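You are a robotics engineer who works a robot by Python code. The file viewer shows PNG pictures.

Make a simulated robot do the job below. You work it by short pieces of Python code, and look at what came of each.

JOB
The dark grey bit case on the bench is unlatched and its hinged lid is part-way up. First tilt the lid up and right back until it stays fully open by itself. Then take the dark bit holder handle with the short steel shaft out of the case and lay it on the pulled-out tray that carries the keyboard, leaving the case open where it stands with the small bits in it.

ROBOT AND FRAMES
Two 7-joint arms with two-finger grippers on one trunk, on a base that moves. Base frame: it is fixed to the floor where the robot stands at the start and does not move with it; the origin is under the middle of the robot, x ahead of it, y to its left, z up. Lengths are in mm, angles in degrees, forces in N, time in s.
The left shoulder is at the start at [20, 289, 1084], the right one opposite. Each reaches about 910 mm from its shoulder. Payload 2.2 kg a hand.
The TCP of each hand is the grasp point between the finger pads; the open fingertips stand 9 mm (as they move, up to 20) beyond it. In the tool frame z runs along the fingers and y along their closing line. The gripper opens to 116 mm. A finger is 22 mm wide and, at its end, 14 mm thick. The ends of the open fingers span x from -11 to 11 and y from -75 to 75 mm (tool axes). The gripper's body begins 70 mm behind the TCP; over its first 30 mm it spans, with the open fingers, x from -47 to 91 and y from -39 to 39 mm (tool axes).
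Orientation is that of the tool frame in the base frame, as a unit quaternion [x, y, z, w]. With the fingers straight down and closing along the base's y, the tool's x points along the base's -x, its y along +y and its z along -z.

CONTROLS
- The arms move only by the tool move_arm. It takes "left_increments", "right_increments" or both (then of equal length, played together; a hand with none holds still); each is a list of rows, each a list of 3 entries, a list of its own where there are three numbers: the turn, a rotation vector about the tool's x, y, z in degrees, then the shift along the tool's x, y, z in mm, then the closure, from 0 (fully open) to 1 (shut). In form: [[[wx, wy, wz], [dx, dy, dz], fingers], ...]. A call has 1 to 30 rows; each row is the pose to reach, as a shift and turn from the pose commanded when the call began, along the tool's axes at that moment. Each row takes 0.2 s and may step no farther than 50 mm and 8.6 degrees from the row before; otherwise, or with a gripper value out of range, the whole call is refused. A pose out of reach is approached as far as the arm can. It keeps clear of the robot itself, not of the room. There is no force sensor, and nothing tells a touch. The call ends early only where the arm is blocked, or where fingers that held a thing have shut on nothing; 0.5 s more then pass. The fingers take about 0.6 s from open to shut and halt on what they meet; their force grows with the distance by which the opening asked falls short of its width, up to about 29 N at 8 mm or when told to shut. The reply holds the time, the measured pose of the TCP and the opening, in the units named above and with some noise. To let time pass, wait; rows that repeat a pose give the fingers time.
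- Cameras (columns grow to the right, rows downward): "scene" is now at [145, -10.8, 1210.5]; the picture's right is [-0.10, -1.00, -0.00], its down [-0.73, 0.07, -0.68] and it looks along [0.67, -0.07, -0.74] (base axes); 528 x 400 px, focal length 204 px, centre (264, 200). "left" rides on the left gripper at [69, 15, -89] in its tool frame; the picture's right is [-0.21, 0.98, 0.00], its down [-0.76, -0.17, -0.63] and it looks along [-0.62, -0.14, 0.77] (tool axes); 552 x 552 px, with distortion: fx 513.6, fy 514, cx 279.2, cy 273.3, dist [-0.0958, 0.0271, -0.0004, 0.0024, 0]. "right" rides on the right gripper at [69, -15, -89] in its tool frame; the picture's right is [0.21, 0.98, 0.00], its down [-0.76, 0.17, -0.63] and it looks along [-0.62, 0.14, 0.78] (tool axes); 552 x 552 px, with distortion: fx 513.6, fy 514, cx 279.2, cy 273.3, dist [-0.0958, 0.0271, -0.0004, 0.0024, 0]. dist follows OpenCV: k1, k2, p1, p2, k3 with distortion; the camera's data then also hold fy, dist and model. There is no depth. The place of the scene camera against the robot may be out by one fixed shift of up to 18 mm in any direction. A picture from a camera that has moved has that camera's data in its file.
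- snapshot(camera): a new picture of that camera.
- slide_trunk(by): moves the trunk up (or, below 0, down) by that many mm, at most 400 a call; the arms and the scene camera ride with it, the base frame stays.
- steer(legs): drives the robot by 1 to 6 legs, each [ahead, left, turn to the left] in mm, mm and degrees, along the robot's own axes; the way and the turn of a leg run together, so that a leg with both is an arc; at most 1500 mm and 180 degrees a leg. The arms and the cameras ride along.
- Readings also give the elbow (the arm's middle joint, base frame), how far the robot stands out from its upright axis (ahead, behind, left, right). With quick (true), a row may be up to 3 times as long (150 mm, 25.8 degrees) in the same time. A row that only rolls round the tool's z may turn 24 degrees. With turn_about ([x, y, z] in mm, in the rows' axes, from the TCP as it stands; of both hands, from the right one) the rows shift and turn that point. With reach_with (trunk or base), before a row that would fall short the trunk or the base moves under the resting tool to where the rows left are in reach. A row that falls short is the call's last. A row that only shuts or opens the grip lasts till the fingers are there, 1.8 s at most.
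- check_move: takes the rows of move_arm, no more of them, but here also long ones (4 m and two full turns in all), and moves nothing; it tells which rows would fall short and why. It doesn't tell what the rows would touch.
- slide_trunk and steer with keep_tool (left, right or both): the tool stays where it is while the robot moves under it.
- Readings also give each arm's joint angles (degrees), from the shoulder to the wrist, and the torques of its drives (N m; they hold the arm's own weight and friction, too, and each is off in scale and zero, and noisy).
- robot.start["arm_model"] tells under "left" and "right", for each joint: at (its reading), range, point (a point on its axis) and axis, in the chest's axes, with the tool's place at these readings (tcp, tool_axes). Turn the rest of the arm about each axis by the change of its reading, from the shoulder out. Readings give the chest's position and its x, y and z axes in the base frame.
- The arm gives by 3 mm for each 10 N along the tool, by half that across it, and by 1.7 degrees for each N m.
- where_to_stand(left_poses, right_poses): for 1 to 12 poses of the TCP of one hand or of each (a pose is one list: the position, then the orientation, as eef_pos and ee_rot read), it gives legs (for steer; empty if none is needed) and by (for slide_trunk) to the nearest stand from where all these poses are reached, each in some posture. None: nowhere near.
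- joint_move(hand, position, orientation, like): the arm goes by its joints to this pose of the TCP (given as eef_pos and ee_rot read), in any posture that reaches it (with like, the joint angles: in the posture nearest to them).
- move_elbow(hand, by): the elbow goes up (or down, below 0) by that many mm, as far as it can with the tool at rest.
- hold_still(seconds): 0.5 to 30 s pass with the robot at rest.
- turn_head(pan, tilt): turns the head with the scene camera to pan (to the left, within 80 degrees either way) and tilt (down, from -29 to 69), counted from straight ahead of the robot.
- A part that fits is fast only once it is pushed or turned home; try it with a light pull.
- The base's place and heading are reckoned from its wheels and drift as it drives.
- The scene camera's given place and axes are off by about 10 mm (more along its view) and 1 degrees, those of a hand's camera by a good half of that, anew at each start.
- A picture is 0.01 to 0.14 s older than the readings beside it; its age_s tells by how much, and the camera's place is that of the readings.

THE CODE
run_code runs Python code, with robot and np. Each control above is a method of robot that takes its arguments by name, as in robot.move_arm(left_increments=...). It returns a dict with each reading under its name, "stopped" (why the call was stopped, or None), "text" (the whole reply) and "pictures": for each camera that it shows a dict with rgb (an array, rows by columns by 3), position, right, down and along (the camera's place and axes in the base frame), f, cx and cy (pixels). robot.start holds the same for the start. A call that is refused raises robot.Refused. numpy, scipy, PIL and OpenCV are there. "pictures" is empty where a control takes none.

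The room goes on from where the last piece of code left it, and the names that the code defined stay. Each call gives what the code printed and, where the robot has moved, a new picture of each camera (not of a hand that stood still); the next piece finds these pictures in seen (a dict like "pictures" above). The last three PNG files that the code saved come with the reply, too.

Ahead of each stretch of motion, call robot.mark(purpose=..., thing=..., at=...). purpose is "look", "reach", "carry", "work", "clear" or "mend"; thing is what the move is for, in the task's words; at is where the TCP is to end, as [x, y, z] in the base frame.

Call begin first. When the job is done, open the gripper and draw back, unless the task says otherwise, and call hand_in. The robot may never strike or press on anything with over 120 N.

Request:
begin()

```text
The code runs in /workdir/runs/start0.
t: 0.0
left_eef_pos: [538.2, 102.0, 1052.5]
left_ee_rot: [0.0, 1.0, 0.001, -0.001]
left_finger_gap: 114.6
left_joint angles: [146.9, -6.5, 22.2, 80.7, -7.5, -66.2, 25.2]
left_joint torques: [20.52, 5.78, 0.58, -8.28, 0.22, -0.07, 0.09]
left_elbow: [240.9, 238.0, 1369.0]
right_eef_pos: [523.0, -242.2, 1012.5]
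right_ee_rot: [-0.001, 1.0, 0.0, 0.0]
right_finger_gap: 114.2
right_joint angles: [151.2, -3.9, 3.5, 95.1, 2.1, -55.7, 3.7]
right_joint torques: [17.13, 1.34, -0.26, -8.4, -0.01, 0.01, 0.13]
right_elbow: [222.3, -261.8, 1383.6]
trunk travel left (down, up): [-227.0, 263.0]
robot x, y, heading: [0.8, -3.4, -0.1]
stands out: [591.0, 274.0, 351.0, 350.0]
chest position: [5.5, -0.8, 1082.5]
chest axes: [[1.0, 0.0, -0.0042], [0.0, 1.0, 0.0006], [0.0042, -0.0006, 1.0]]
head pan, tilt: [-5.6, 47.2]
at 0 s; pictures: scene, right, left
```

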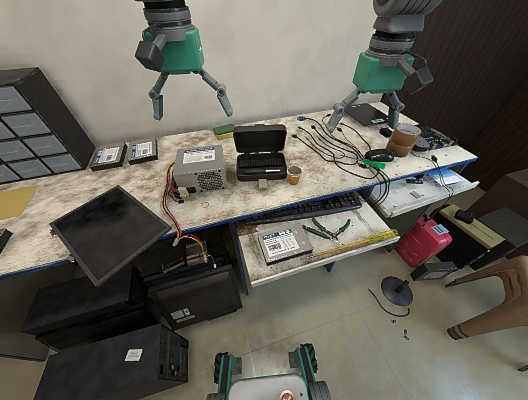

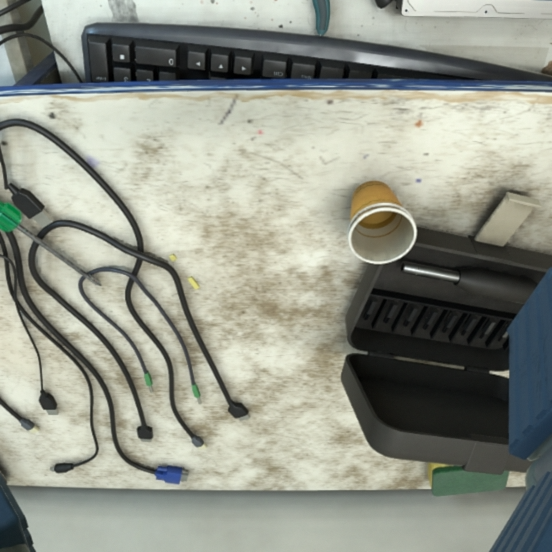

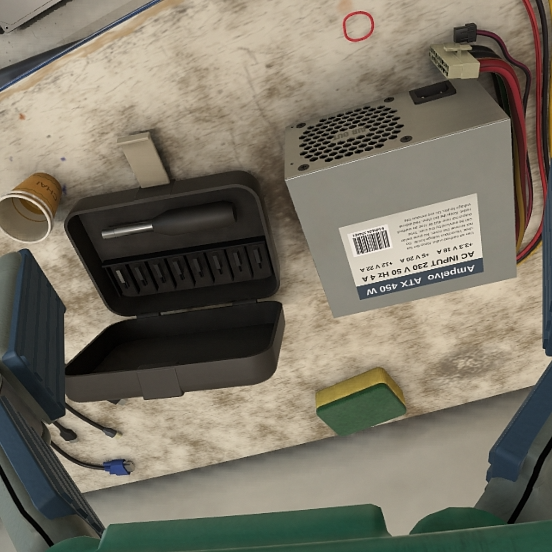

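```python
from PIL import Image
import cv2
S=robot.start
print(S.keys())
for k,p in S['pictures'].items():
    print(k,{a:b for a,b in p.items() if a!='rgb'})
print(S['arm_model'])
def crop(p,box,sc,name,gamma=1.0):
    a=p['rgb'] if isinstance(p,dict) else p
    a=(255*(a/255.)**gamma).astype(np.uint8)
    im=Image.fromarray(a).crop(box); im=im.resize((im.width*sc,im.height*sc),Image.BICUBIC); im.save(name)
P0=S['pictures']
crop(P0['scene'],(190,100,430,300),5,'a.png',0.8)
crop(P0['left'],(0,110,320,430),4,'b.png',0.6)
crop(P0['right'],(300,160,552,510),4,'c.png',0.6)
```

```text
dict_keys(['stopped', 'text', 't', 'left_eef_pos', 'left_ee_rot', 'left_finger_gap', 'left_joint angles', 'left_joint torques', 'left_elbow', 'right_eef_pos', 'right_ee_rot', 'right_finger_gap', 'right_joint angles', 'right_joint torques', 'right_elbow', 'trunk travel left (down, up)', 'robot x, y, heading', 'stands out', 'chest position', 'chest axes', 'head pan, tilt', 'pictures', 'arm_model'])
scene {'position': array([ 145. ,  -10.8, 1210.5]), 'right': array([-9.840e-02, -9.951e-01, -2.000e-04]), 'down': array([-0.7326,  0.0726, -0.6768]), 'along': array([ 0.6736, -0.0664, -0.7361]), 'f': 204.2, 'cx': 264.0, 'cy': 200.0, 'age_s': 0.037}
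right {'position': array([ 452.5, -257.2, 1101.5]), 'right': array([-2.158e-01,  9.765e-01,  1.000e-04]), 'down': array([0.757 , 0.1672, 0.6316]), 'along': array([ 0.6167,  0.1364, -0.7753]), 'f': 513.6, 'cx': 279.2, 'cy': 273.3, 'fy': 514.0, 'dist': array([-0.0958,  0.0271, -0.0004,  0.0024,  0.    ]), 'model': 'radial', 'age_s': 0.019}
left {'position': array([ 468.1,  117.7, 1141.8]), 'right': array([ 2.157e-01,  9.765e-01, -7.000e-04]), 'down': array([ 0.7561, -0.1665,  0.633 ]), 'along': array([ 0.6179, -0.1371, -0.7742]), 'f': 513.6, 'cx': 279.2, 'cy': 273.3, 'fy': 514.0, 'dist': array([-0.0958,  0.0271, -0.0004,  0.0024,  0.    ]), 'model': 'radial', 'age_s': 0.041}
{'left': {'at': [146.89, -6.52, 22.21, 80.71, -7.52, -66.25, 25.16], 'range': [[-66.0, 170.0], [-23.0, 147.0], [-147.0, 147.0], [2.0, 144.0], [-164.0, 164.0], [-115.0, 115.0], [-172.0, 172.0]], 'point': [[15.4, 216.3, 1.0], [15.4, 289.2, 0.9], [74.3, 276.9, 92.1], [235.3, 236.3, 287.9], [337.5, 192.9, 273.7], [527.5, 103.9, 183.1], [527.9, 103.9, 128.1]], 'axis': [[0.0, -1.0, 0.0006], [-0.8399, 0.0003, 0.5428], [-0.5393, 0.1131, -0.8345], [0.3746, 0.9197, -0.1174], [-0.8314, 0.3893, 0.3966], [-0.4251, -0.9051, -0.0027], [-0.0073, 0.0005, 1.0]], 'slides': [False, False, False, False, False, False, False], 'tcp': [529.0, 103.8, -24.5], 'tool_axes': [[-1.0, 0.0, -0.0073], [0.0, 1.0, -0.0005], [0.0073, -0.0005, -1.0]]}, 'right': {'at': [151.2, -3.91, 3.45, 95.11, 2.08, -55.72, 3.74], 'range': [[-66.0, 170.0], [-23.0, 147.0], [-147.0, 147.0], [2.0, 144.0], [-164.0, 164.0], [-115.0, 115.0], [-172.0, 172.0]], 'point': [[15.4, -215.0, 1.2], [15.4, -287.9, 1.3], [67.5, -280.4, 97.0], [216.4, -261.0, 305.2], [322.8, -253.0, 271.3], [512.2, -240.8, 144.0], [512.6, -240.8, 89.0]], 'axis': [[0.0, -1.0, 0.0006], [0.8783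, -0.0003, -0.478], [0.4769, 0.0687, 0.8763], [-0.0854, 0.9958, -0.0316], [0.8288, 0.0534, -0.557], [0.0653, -0.9979, 0.0015], [0.0076, -0.001, -1.0]], 'slides': [False, False, False, False, False, False, False], 'tcp': [513.7, -241.0, -63.6], 'tool_axes': [[-1.0, -0.0001, -0.0076], [-0.0001, 1.0, -0.001], [0.0076, -0.001, -1.0]]}}
at 0 s; pictures: a.png, b.png, c.png
```

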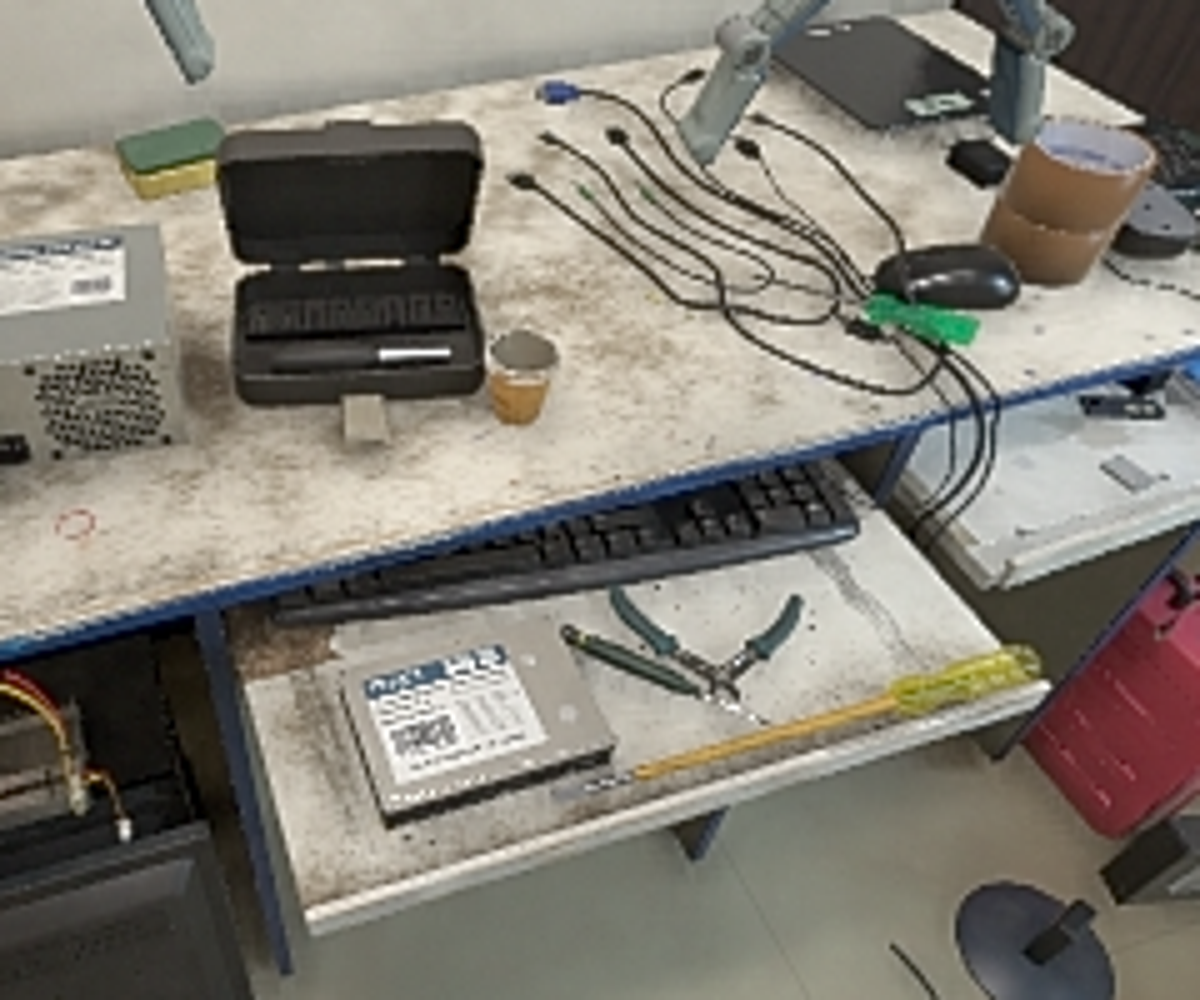

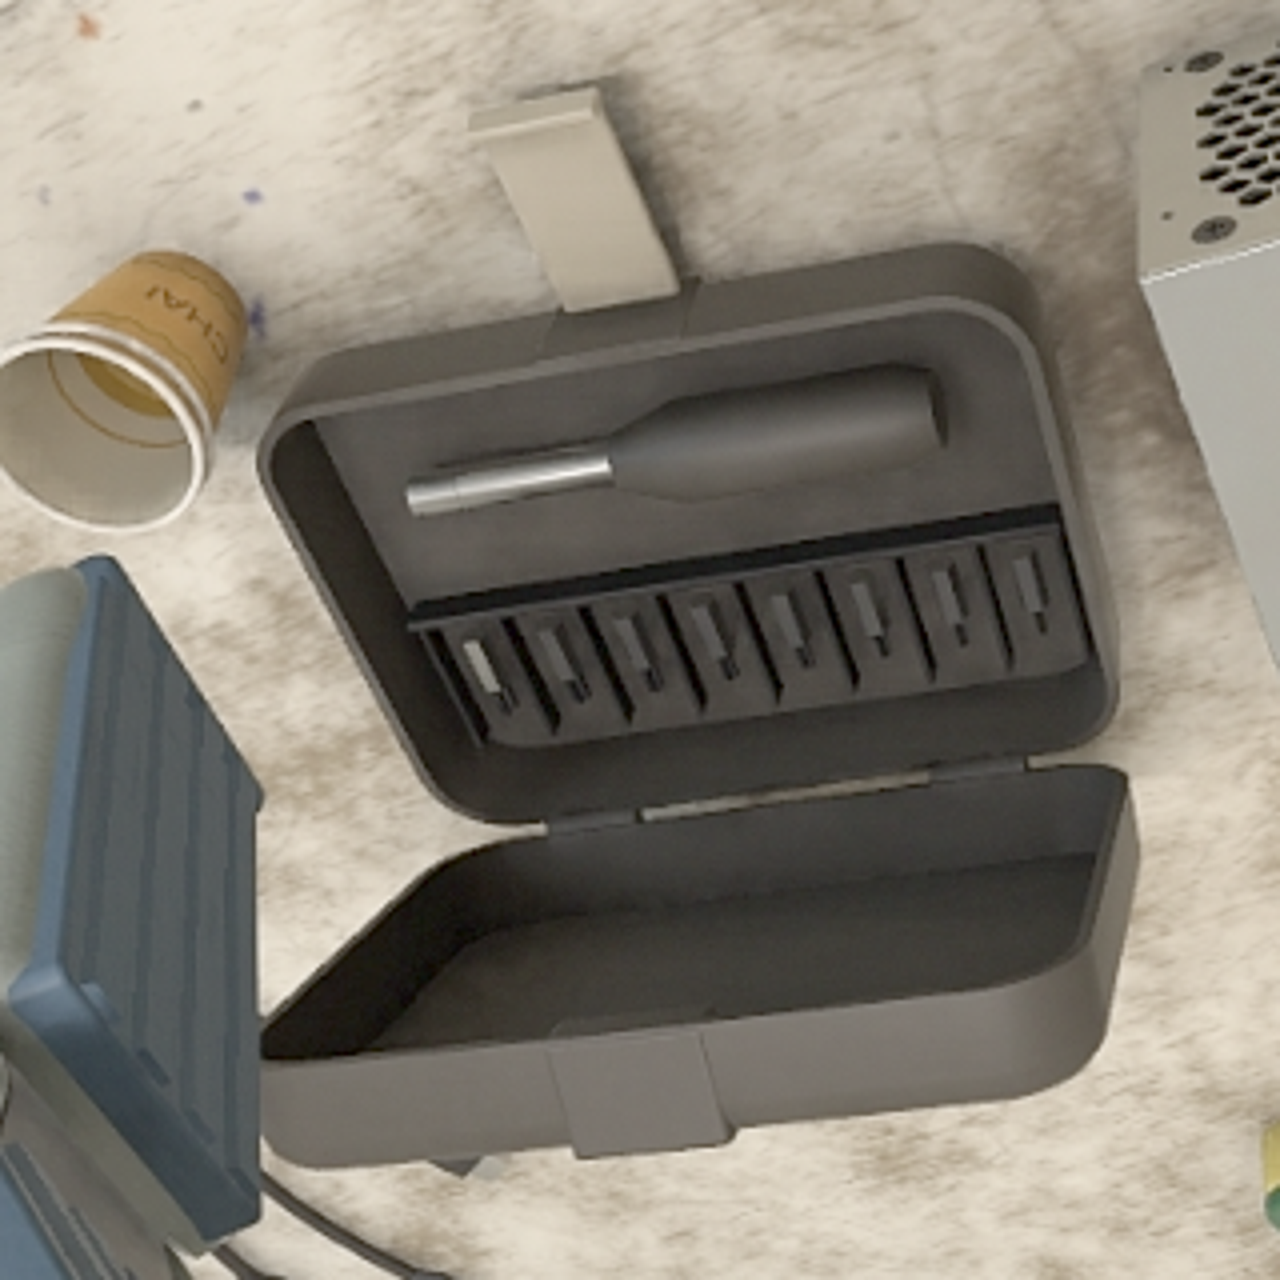

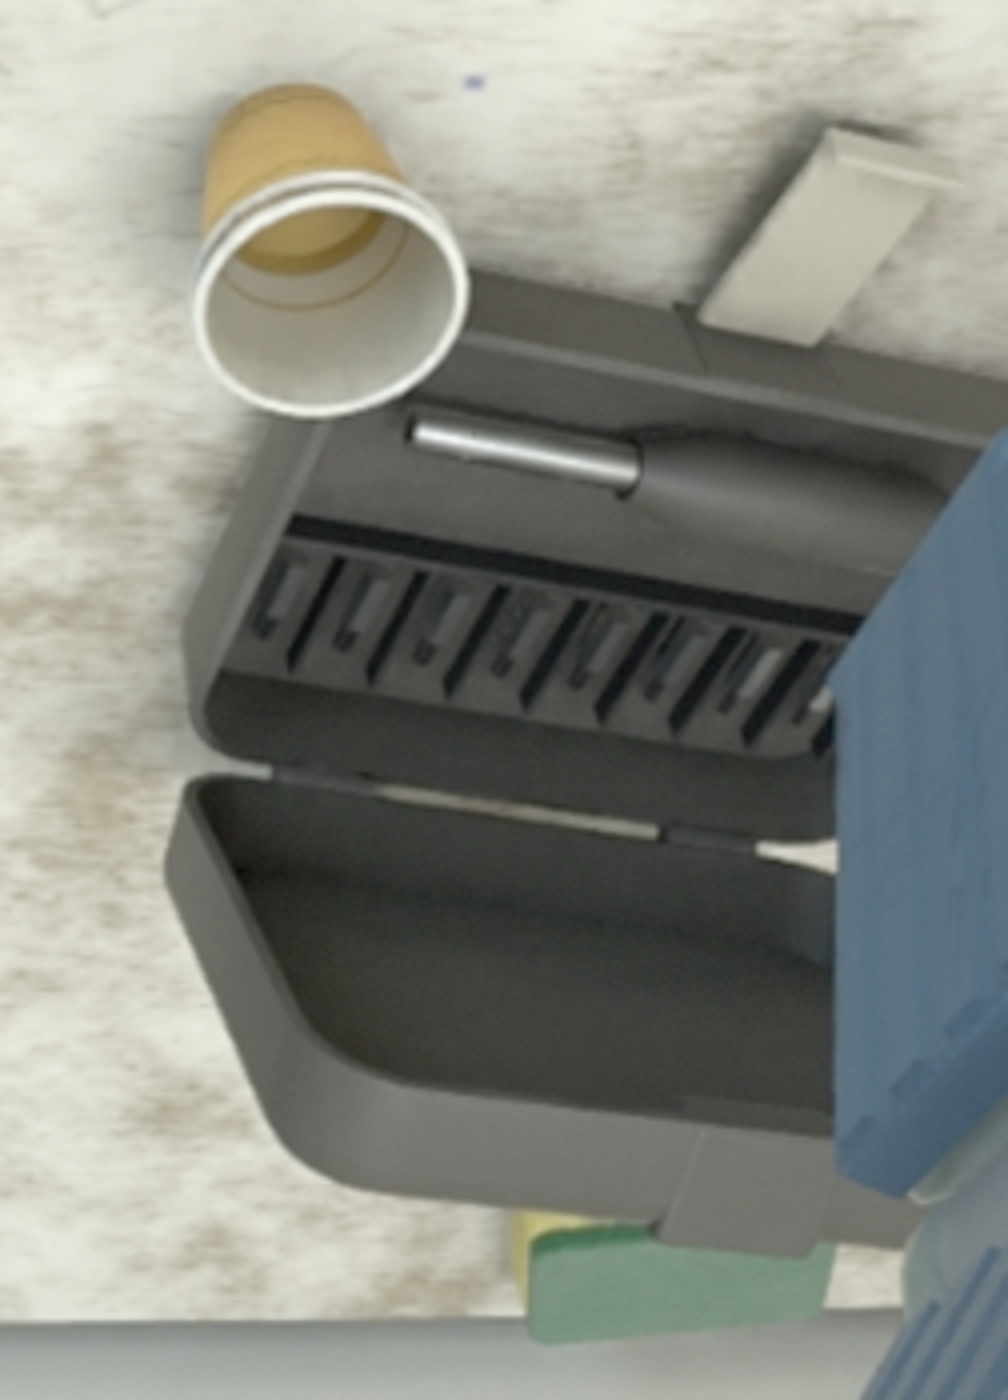

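```python
np.set_printoptions(precision=1,suppress=True)
from scipy.spatial.transform import Rotation as R
def Kof(p): return np.array([[p['f'],0,p['cx']],[0,p.get('fy',p['f']),p['cy']],[0,0,1.]])
def Rof(p): return np.array([p['right'],p['down'],p['along']]).T
def ray(p,uv):
    d=p.get('dist',np.zeros(5))
    n=cv2.undistortPoints(np.array([[uv]],float),Kof(p),np.array(d,float))[0,0]
    v=Rof(p)@np.array([n[0],n[1],1]); return np.array(p['position'],float),v/np.linalg.norm(v)
def proj(p,X):
    X=np.atleast_2d(np.array(X,float)); c=(X-p['position'])@Rof(p)
    return cv2.projectPoints(c,np.zeros(3),np.zeros(3),Kof(p),np.array(p.get('dist',np.zeros(5)),float))[0][:,0]
def tri(*obs):
    A=np.zeros((3,3));b=np.zeros(3);rs=[ray(p,uv) for p,uv in obs]
    for o,v in rs:
        M=np.eye(3)-np.outer(v,v);A+=M;b+=M@o
    X=np.linalg.solve(A,b)
    return X,[round(float(np.linalg.norm(np.cross(X-o,v))),1) for o,v in rs]
def onz(p,uv,z):
    o,v=ray(p,uv); return o+v*(z-o[2])/v[2]
L=lambda u,v:(P0['left'],(u/4-.5,110+v/4-.5))
Rr=lambda u,v:(P0['right'],(300+u/4-.5,160+v/4-.5))
Sc=lambda u,v:(P0['scene'],(190+u/5-.5,100+v/5-.5))
pts={'tip':(L(410,499),Rr(412,431)),'junc':(L(612,463),Rr(638,469)),'dot':(L(253,196),Rr(474,82)),
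'h1':(L(545,829),Rr(272,772)),'h2':(L(640,816),Rr(375,790)),'h3':(L(930,776),Rr(660,833)),'h4':(L(1028,764),Rr(757,848)),
'lat1':(L(470,113),Rr(833,130)),'lat2':(L(598,90),Rr(962,182)),'lat3':(L(566,311),Rr(700,320)),'lat4':(L(680,292),Rr(815,346)),
'tab1':(L(550,1048),Rr(703,1127)),'tab2':(L(578,1158),Rr(660,1240)),'tab3':(L(735,1138),Rr(812,1257)),
'fr1':(L(540,358),Rr(706,370)),'fr2':(L(683,336),Rr(845,392)),
'red':(L(88,26),(P0['right'],(419,123.5)))}
for k,o in pts.items():
    X,e=tri(*o); print(k,X,e,(proj(P0['scene'],X)[0]+.5-[190,100])*5)
```

```text
tip [692.  -97.3 762.8] [0.8, 0.8] [419.5 351.5]
junc [690.6 -46.8 765.4] [0.1, 0.1] [346.5 354.6]
dot [ 620.7 -108.   743.9] [0.1, 0.1] [448.7 442. ]
h1 [784.4 -99.1 777.1] [1.1, 1.1] [406.3 257.2]
h2 [784.6 -73.6 777.9] [1.1, 1.1] [372.  258.2]
h3 [785.9   0.6 778. ] [0.4, 0.4] [271.2 262.7]
h4 [784.7  25.4 780.2] [0.0, 0.0] [237.1 263.1]
lat1 [605.8 -44.9 764.1] [0.5, 0.5] [354.5 442. ]
lat2 [607.3 -17.  768. ] [0.8, 0.8] [309.8 439.1]
lat3 [656.4 -46.  756.9] [0.1, 0.1] [349.7 397.2]
lat4 [656.6 -19.7 758.3] [0.3, 0.3] [310.2 398. ]
tab1 [735.3 -50.2 896.5] [1.5, 1.5] [342.  142.2]
tab2 [756.3 -51.2 906.5] [2.0, 2.0] [340.7 110.4]
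tab3 [756.8 -19.7 906.5] [2.2, 2.2] [290.2 112.5]
fr1 [658.1 -48.9 772.7] [0.0, 0.0] [353.5 377.1]
fr2 [658.6 -17.4 772.4] [1.2, 1.2] [305.5 380.1]
red [ 576.9 -124.6  743.3] [0.1, 0.1] [485.1 489. ]
at 0 s; pictures: none, as the robot has not moved
```

```python
def avg(cam,n=6):
    ps=[robot.snapshot(camera=cam)['pictures'][cam] for i in range(n)]
    p=dict(ps[-1]); p['rgb']=np.mean([q['rgb'] for q in ps],0).round().astype(np.uint8)
    for k in('position','right','down','along'): p[k]=np.mean([q[k] for q in ps],0)
    return p
A0={c:avg(c) for c in('scene','left','right')}
for c in A0: print(c,A0[c]['position'],P0[c]['position'])
crop(A0['scene'],(225,180,410,300),7,'a.png',0.9)
crop(A0['right'],(0,0,552,130),3,'b.png',0.8)
crop(A0['left'],(60,160,290,300),6,'c.png',0.55)
```

```text
scene [ 145.   -10.8 1210.5] [ 145.   -10.8 1210.5]
left [ 468.1  117.7 1141.8] [ 468.1  117.7 1141.8]
right [ 452.5 -257.2 1101.5] [ 452.5 -257.2 1101.5]
at 0 s; pictures: a.png, b.png, c.png
```

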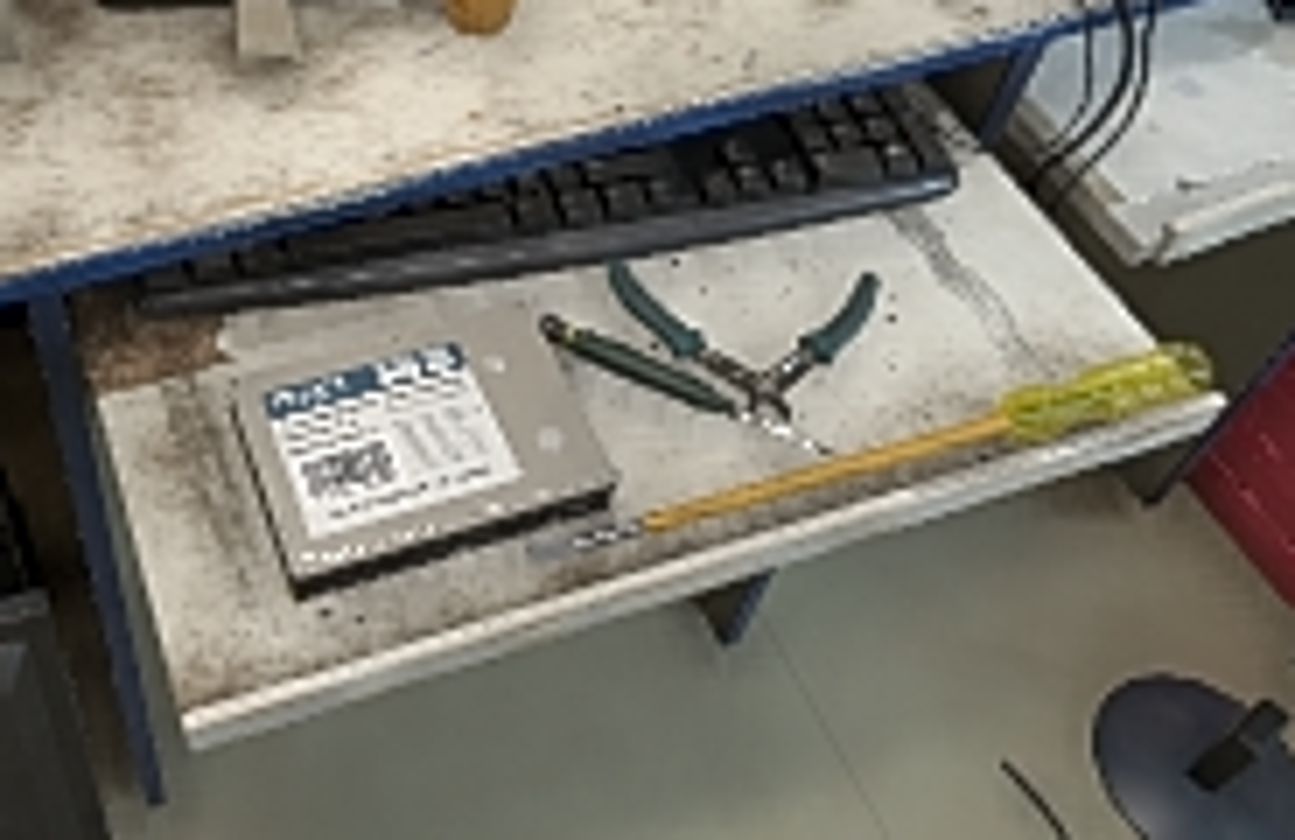

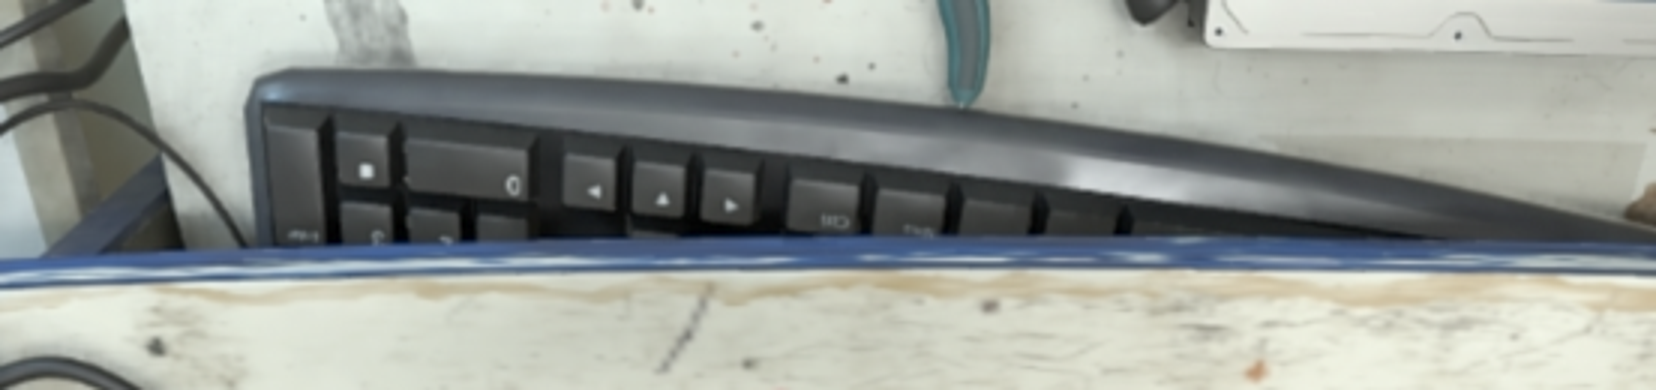

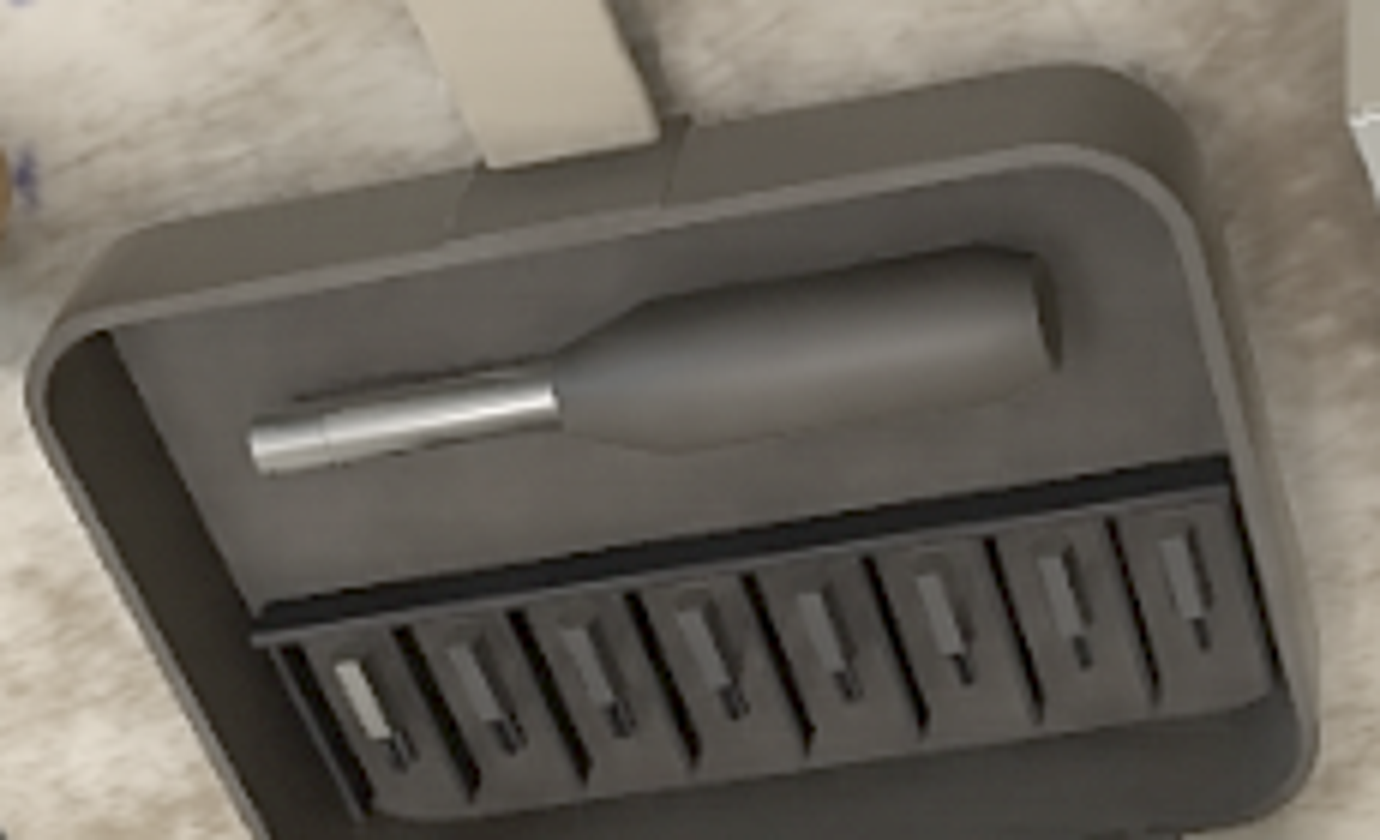

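```python
from scipy.optimize import least_squares
l=lambda u,v:('left',(u/4-.5,110+v/4-.5))
r=lambda u,v:('right',(300+u/4-.5,160+v/4-.5))
s=lambda u,v:('scene',(190+u/5-.5,100+v/5-.5))
s7=lambda u,v:('scene',(225+u/7-.5,180+v/7-.5))
r3=lambda u,v:('right',(u/3-.5,v/3-.5))
obs={'tip':[l(410,499),r(412,431),s(452,355)],'junc':[l(612,463),r(638,469),s(379,356)],'dot':[l(253,196),r(474,82)],
'h1':[l(545,829),r(272,772),s(440,259)],'h2':[l(640,816),r(375,790),s(405,261)],'h3':[l(930,776),r(660,833),s(301,264)],'h4':[l(1028,764),r(757,848),s(270,265)],
'lat1':[l(470,113),r(833,130),s(388,443)],'lat3':[l(566,311),r(700,320),s(381,397)],'lat4':[l(680,292),r(815,346),s(344,398)],
'tab1':[l(550,1048),r(703,1127)],'tab2':[l(578,1158),r(660,1240),s(371,121)],'tab3':[l(735,1138),r(812,1257),s(324,122)],
'fr1':[l(540,358),r(706,370)],'fr2':[l(683,336),r(845,392)],
'red':[l(88,26),r3(1257,371)],
'plier':[s7(615,260),r3(963,103)],'spot':[s7(676,261),r3(842,78)],'hdd':[s7(527,303),r3(1207,45)],'kb':[s7(957,182),r3(255,82)],
'vga':[('left',(118,467)),('right',(170,474)),s(557,93)],
'usb':[('right',(238,410)),s(522,180)],'usb2':[('right',(145,432)),s(617,135),('left',(68,434))],
'gr':[('right',(148,380)),s(647,193)],'gr2':[('right',(196,391)),s(583,191)],
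'band':[('left',(358,25.5)),s(75,523)],'cup':[r(331,303),s(524,349),l(97,436)],
}
def adj(p,x):
    q=dict(p); Rm=R.from_rotvec(np.radians(x[3:6])).as_matrix()
    q['position']=p['position']+x[:3]
    for k in('right','down','along'): q[k]=Rm@p[k]
    return q
names=list(obs); cams=['scene','left','right']
X0=np.array([tri(*[(A0[c],uv) for c,uv in obs[n]])[0] for n in names])
def res(x):
    C={c:adj(A0[c],x[6*i:6*i+6]) for i,c in enumerate(cams)}
    X=x[18:].reshape(-1,3);o=[]
    for n,Xi in zip(names,X):
        for c,uv in obs[n]: o+=list((proj(C[c],Xi)[0]-uv)/0.7)
    o+=list(x[:18]/np.array([12,12,12,.7,.7,.7]+[3.5,3.5,3.5,.4,.4,.4]*2))
    return np.array(o)
sol=least_squares(res,np.r_[np.zeros(18),X0.ravel()],loss='soft_l1')
print(sol.x[:18].reshape(3,6).round(2).tolist(),sol.cost)
C0={c:adj(A0[c],sol.x[6*i:6*i+6]) for i,c in enumerate(cams)}
XP=dict(zip(names,sol.x[18:].reshape(-1,3)))
for n in names: print(n,XP[n])
def ortho(p,z,xr,yr,sc,name,gamma=1,grid=50):
    xs=np.arange(xr[1],xr[0],-1/sc); ys=np.arange(yr[1],yr[0],-1/sc)
    Xg,Yg=np.meshgrid(xs,ys,indexing='ij')
    c=(np.stack([Xg,Yg,np.full_like(Xg,z)],-1)-p['position'])@Rof(p)
    x=c[...,0]/c[...,2];y=c[...,1]/c[...,2];d=p.get('dist',np.zeros(5));r2=x*x+y*y
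    k=1+d[0]*r2+d[1]*r2*r2
    xd=x*k+2*d[2]*x*y+d[3]*(r2+2*x*x); yd=y*k+d[2]*(r2+2*y*y)+2*d[3]*x*y
    a=(255*(p['rgb']/255.)**gamma).astype(np.uint8)
    im=cv2.remap(a,(p['f']*xd+p['cx']).astype(np.float32),(p.get('fy',p['f'])*yd+p['cy']).astype(np.float32),cv2.INTER_CUBIC)
    ov=im.copy()
    for xx in range(int(np.ceil(xr[0]/grid))*grid,xr[1],grid):
        v=int((xr[1]-xx)*sc);cv2.line(ov,(0,v),(im.shape[1],v),(0,255,255),1);cv2.putText(im,str(xx),(2,v-2),0,.45,(255,0,0),1);cv2.putText(ov,str(xx),(2,v-2),0,.45,(255,0,0),1)
    for yy in range(int(np.ceil(yr[0]/grid))*grid,yr[1],grid):
        u=int((yr[1]-yy)*sc);cv2.line(ov,(u,0),(u,im.shape[0]),(0,255,255),1);cv2.putText(im,str(yy),(u+2,14),0,.45,(255,0,0),1);cv2.putText(ov,str(yy),(u+2,14),0,.45,(255,0,0),1)
    Image.fromarray(cv2.addWeighted(im,.65,ov,.35,0)).save(name)
ortho(C0['scene'],XP['spot'][2],(230,620),(-480,130),2,'a.png')
ortho(C0['left'],XP['fr1'][2]+2,(620,820),(-160,90),5,'b.png',.6,20)
ortho(C0['left'],XP['dot'][2]+25,(750,1100),(-200,250),2,'c.png',.8,50)
```

```text
[[-6.45, 12.01, 13.25, 0.35, 0.18, 0.28], [-0.5, -1.56, 2.7, -0.65, 0.15, 0.22], [1.02, 0.72, -5.15, 0.02, -0.28, -0.43]] 13.057254999645405
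tip [ 690.8 -102.2  767.1]
junc [690.1 -52.1 768.3]
dot [ 619.6 -112.8  750. ]
h1 [ 783.2 -103.7  780.2]
h2 [783.8 -78.4 780.4]
h3 [786.4  -4.4 779. ]
h4 [785.6  20.3 780.7]
lat1 [605.7 -50.5 767.8]
lat3 [656.  -51.4 760.4]
lat4 [656.5 -25.3 761.1]
tab1 [735.9 -54.7 897. ]
tab2 [757.2 -55.5 906.8]
tab3 [758.2 -24.  906.3]
fr1 [657.7 -54.3 775.9]
fr2 [658.5 -22.8 774.7]
red [ 576.2 -129.4  750.1]
plier [ 552.2 -202.2  664.7]
spot [ 554.4 -234.7  657.4]
hdd [ 521.3 -148.   680.9]
kb [ 583.  -388.1  667.2]
vga [1089.2 -267.3  755.6]
usb [ 932.4 -201.9  753.7]
usb2 [ 999.2 -302.9  754.6]
gr [ 898.1 -303.   755.9]
gr2 [ 910.4 -251.4  752.2]
band [566.4 147.1 754.3]
cup [ 642.8 -141.9  799.9]
at 0 s; pictures: a.png, b.png, c.png
```

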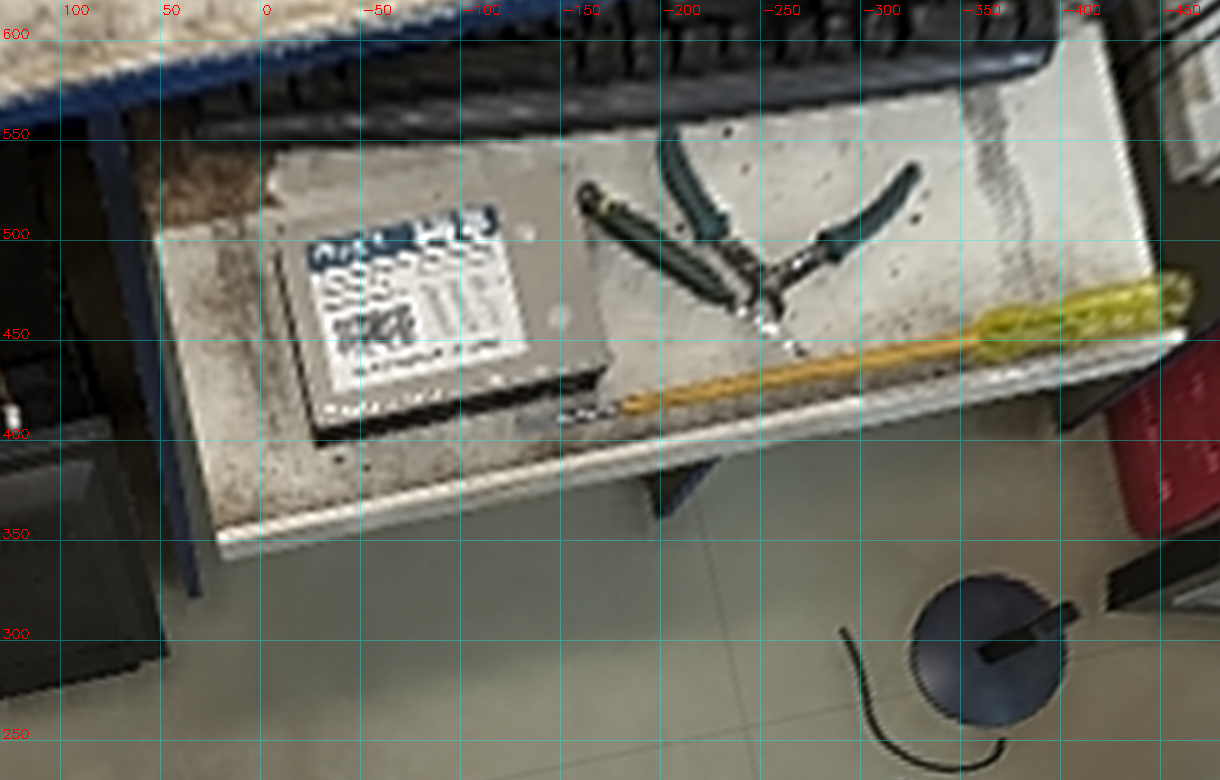

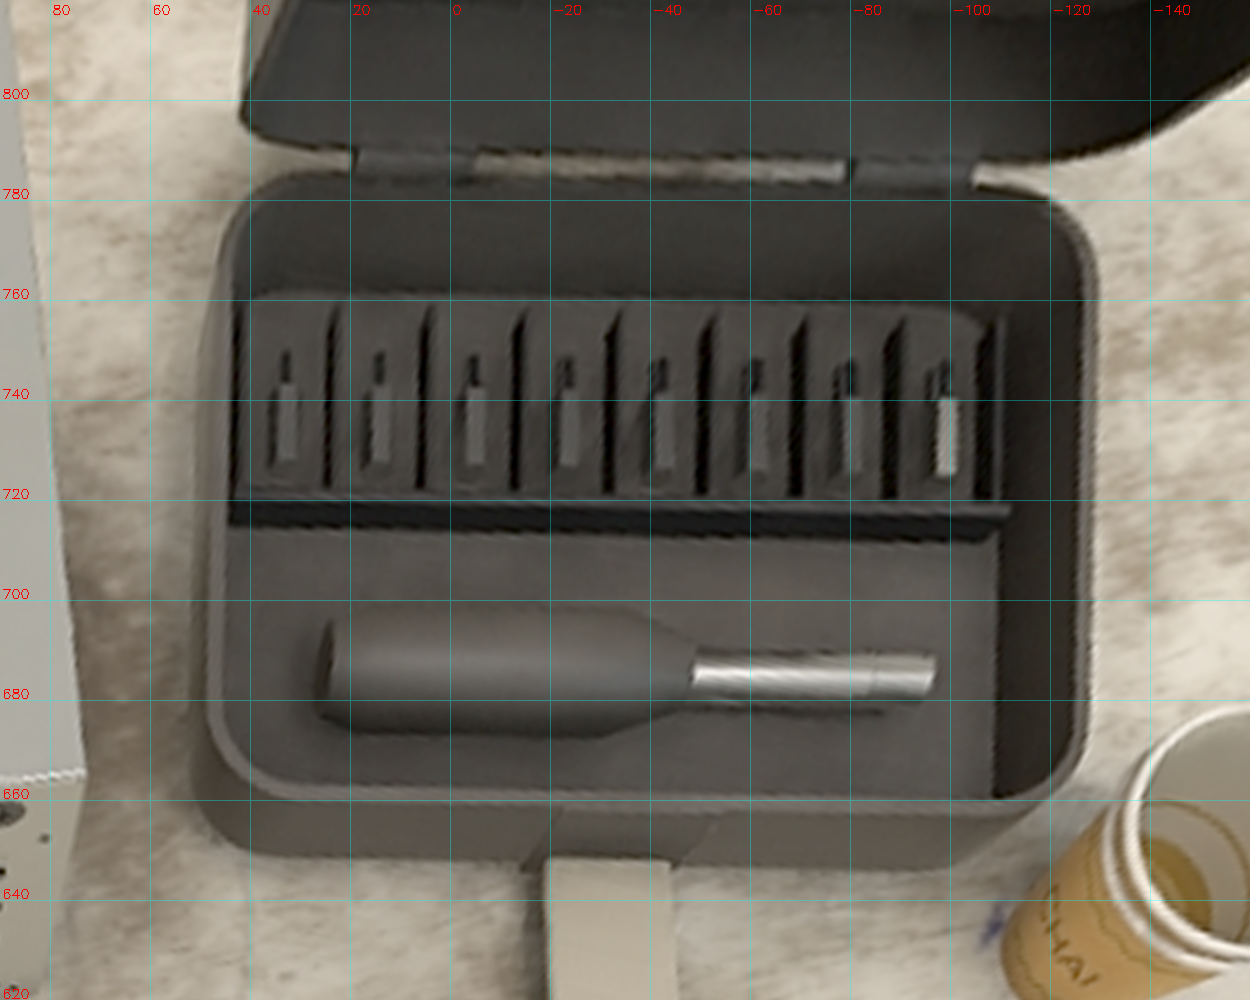

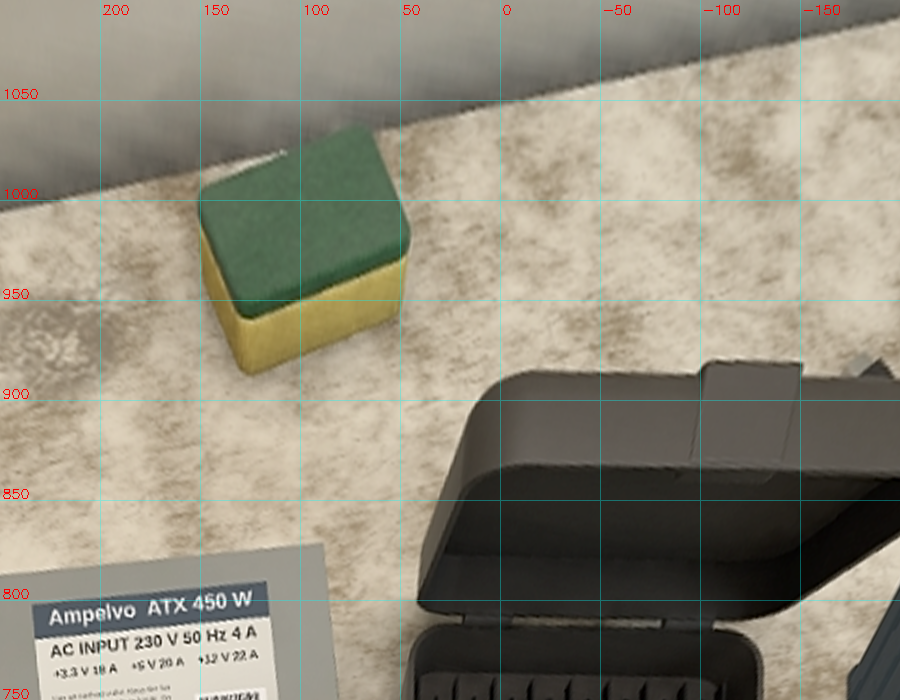

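```python
ortho(C0['scene'],0,(100,1100),(-700,700),0.9,'a.png',.6,100)
crop(A0['scene'],(120,220,420,400),4,'b.png',0.6)
crop(A0['scene'],(120,0,450,150),4,'c.png',0.8)
def Rt(yaw=0,tilt=0):
    # yaw about base z from start posture, then lean fingers forward (+x) by tilt
    return R.from_euler('y',-tilt,degrees=True)*R.from_euler('z',yaw,degrees=True)*R.from_quat([0,1,0,0])
def pose(p,Rm): return list(map(float,p))+list(map(float,Rm.as_quat()))
for nm,ps in {'grasp':[pose([690,-20,778],Rt(-90)),pose([690,-20,880],Rt(-90)),pose([510,-365,682],Rt(-60))],
 'lid30':[pose([690,-20,778],Rt(-90)),pose([840,-40,890],Rt(-90,30)),pose([510,-365,682],Rt(-60))],
 'lid40':[pose([690,-20,778],Rt(-90)),pose([860,-40,870],Rt(-90,40)),pose([510,-365,682],Rt(-60))],
 'lid0':[pose([690,-20,778],Rt(-90)),pose([830,-40,900],Rt(-90,0)),pose([510,-365,682],Rt(-60))]}.items():
    o=robot.where_to_stand(right_poses=ps); print(nm,o['text'])
for uv in[(222,353),(308,344),(265,349)]:
    print([onz(C0['scene'],uv,z) for z in(100,200,300)])
for uv in[(0,87),(140,83),(280,81),(420,80),(550,81)]: print('edge',onz(C0['right'],uv,745))
```

```text
grasp legs: [[150.0, 0.0, 0.0], [0.0, 0.0, 15.0]]
by: 0.0
lid30 legs: [[150.0, 0.0, 0.0], [0.0, 0.0, 15.0]]
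by: 0.0
lid40 legs: [[150.0, 0.0, 0.0], [0.0, 0.0, 15.0]]
by: 0.0
lid0 legs: [[150.0, 0.0, 0.0], [0.0, 0.0, 30.0]]
by: 0.0
[array([265.3, 183. , 100. ]), array([254. , 166.8, 200. ]), array([242.7, 150.7, 300. ])]
[array([ 261.7, -203.6,  100. ]), array([ 250.7, -185.4,  200. ]), array([ 239.8, -167.2,  300. ])]
[array([261.7,  -8. , 100. ]), array([250.8,  -7.2, 200. ]), array([239.8,  -6.4, 300. ])]
edge [ 611.3 -424.8  745. ]
edge [ 590.2 -326.   745. ]
edge [ 569.7 -231.5  745. ]
edge [ 548.3 -137.9  745. ]
edge [527.8 -48.7 745. ]
at 0 s; pictures: scene, a.png, b.png, c.png
```

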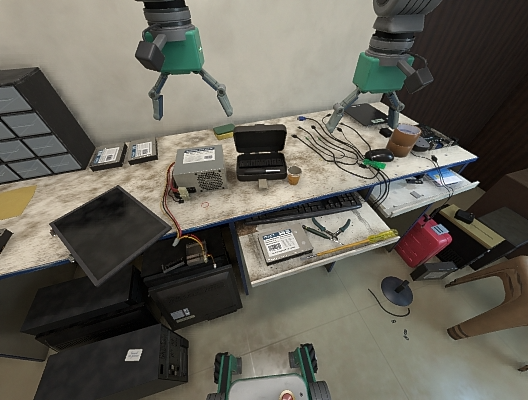

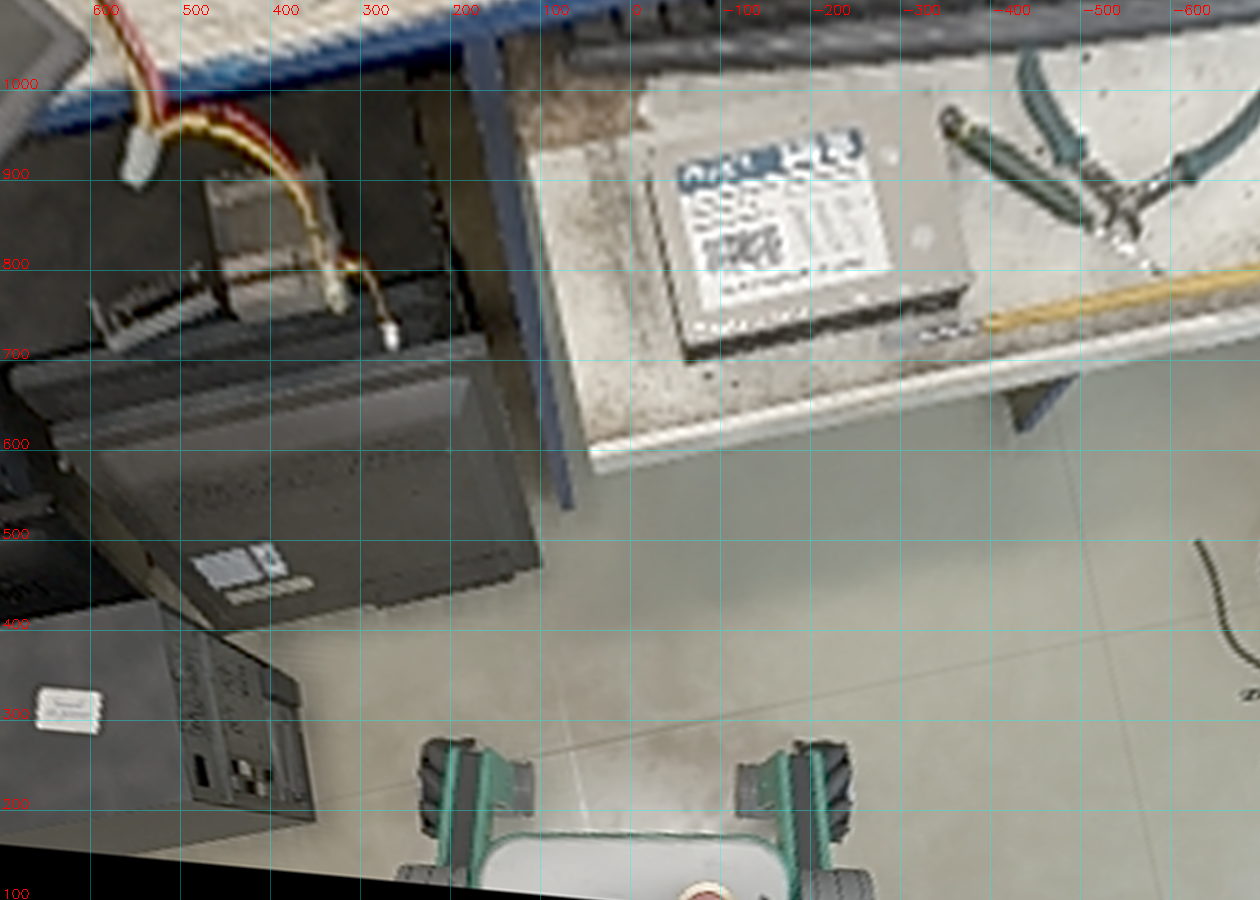

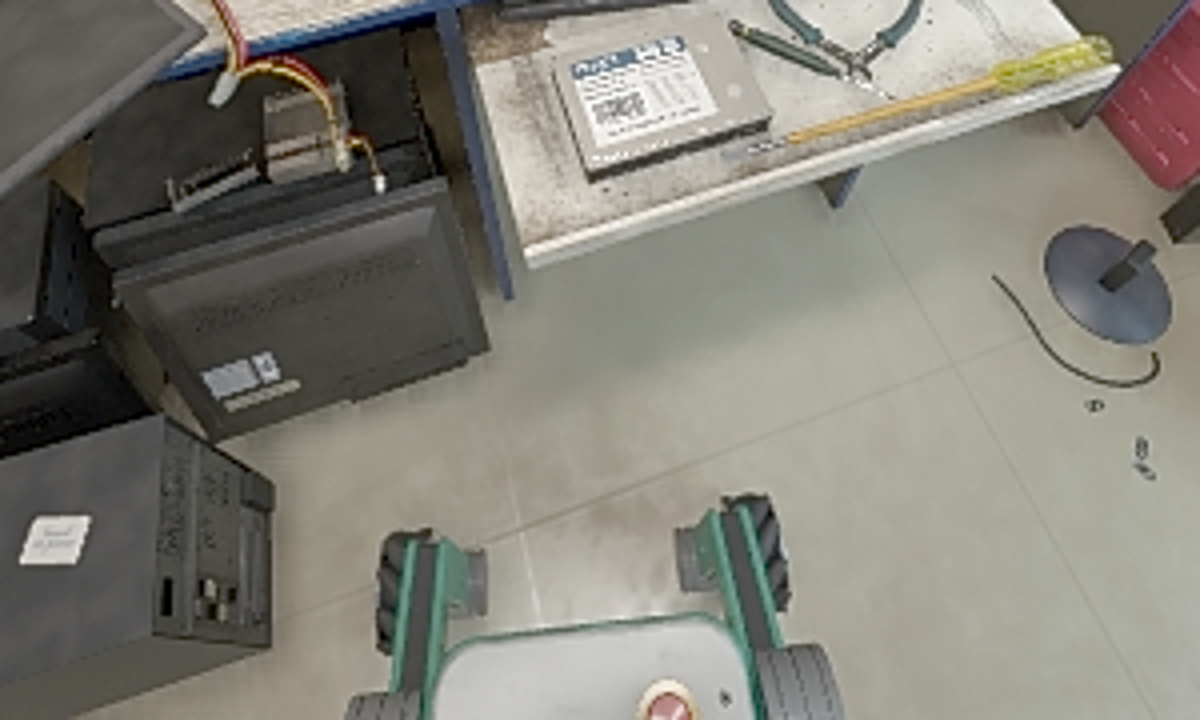

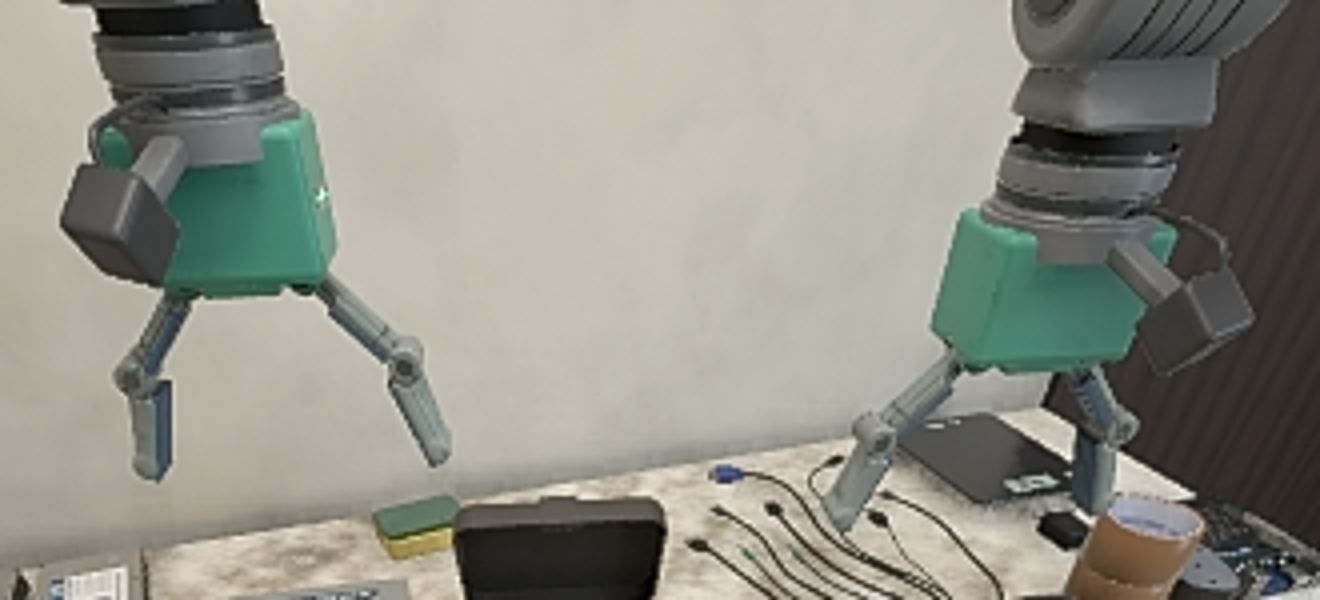

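```python
robot.mark(purpose='reach',thing='hinged lid of the bit case',at=[678,-122,1012])
o=robot.steer(legs=[[115,-10,12.5]])
print(o['text'])
```

```text
t: 1.6
left_eef_pos: [619.7, 216.3, 1052.1]
left_ee_rot: [-0.106, 0.994, 0.001, -0.002]
left_finger_gap: 114.6
left_joint angles: [146.9, -6.5, 22.2, 80.7, -7.5, -66.3, 25.2]
left_joint torques: [20.35, 5.44, 0.45, -8.53, 0.17, -0.19, 0.06]
left_elbow: [302.0, 284.0, 1369.4]
right_eef_pos: [677.6, -123.3, 1012.7]
right_ee_rot: [-0.107, 0.994, 0.0, -0.002]
right_finger_gap: 114.2
right_joint angles: [151.2, -3.9, 3.4, 95.1, 2.1, -55.8, 3.7]
right_joint torques: [17.52, 2.0, -0.23, -8.51, -0.01, -0.08, 0.11]
right_elbow: [389.6, -205.0, 1387.7]
trunk travel left (down, up): [-227.0, 263.0]
robot x, y, heading: [117.3, -0.5, 12.0]
stands out: [592.0, 308.0, 351.0, 350.0]
chest position: [120.6, 3.5, 1082.7]
chest axes: [[0.9773, 0.2116, -0.0051], [-0.2116, 0.9774, 0.0007], [0.0052, 0.0004, 1.0]]
head pan, tilt: [-5.6, 47.2]
at 2 s; pictures: scene, right, left
```

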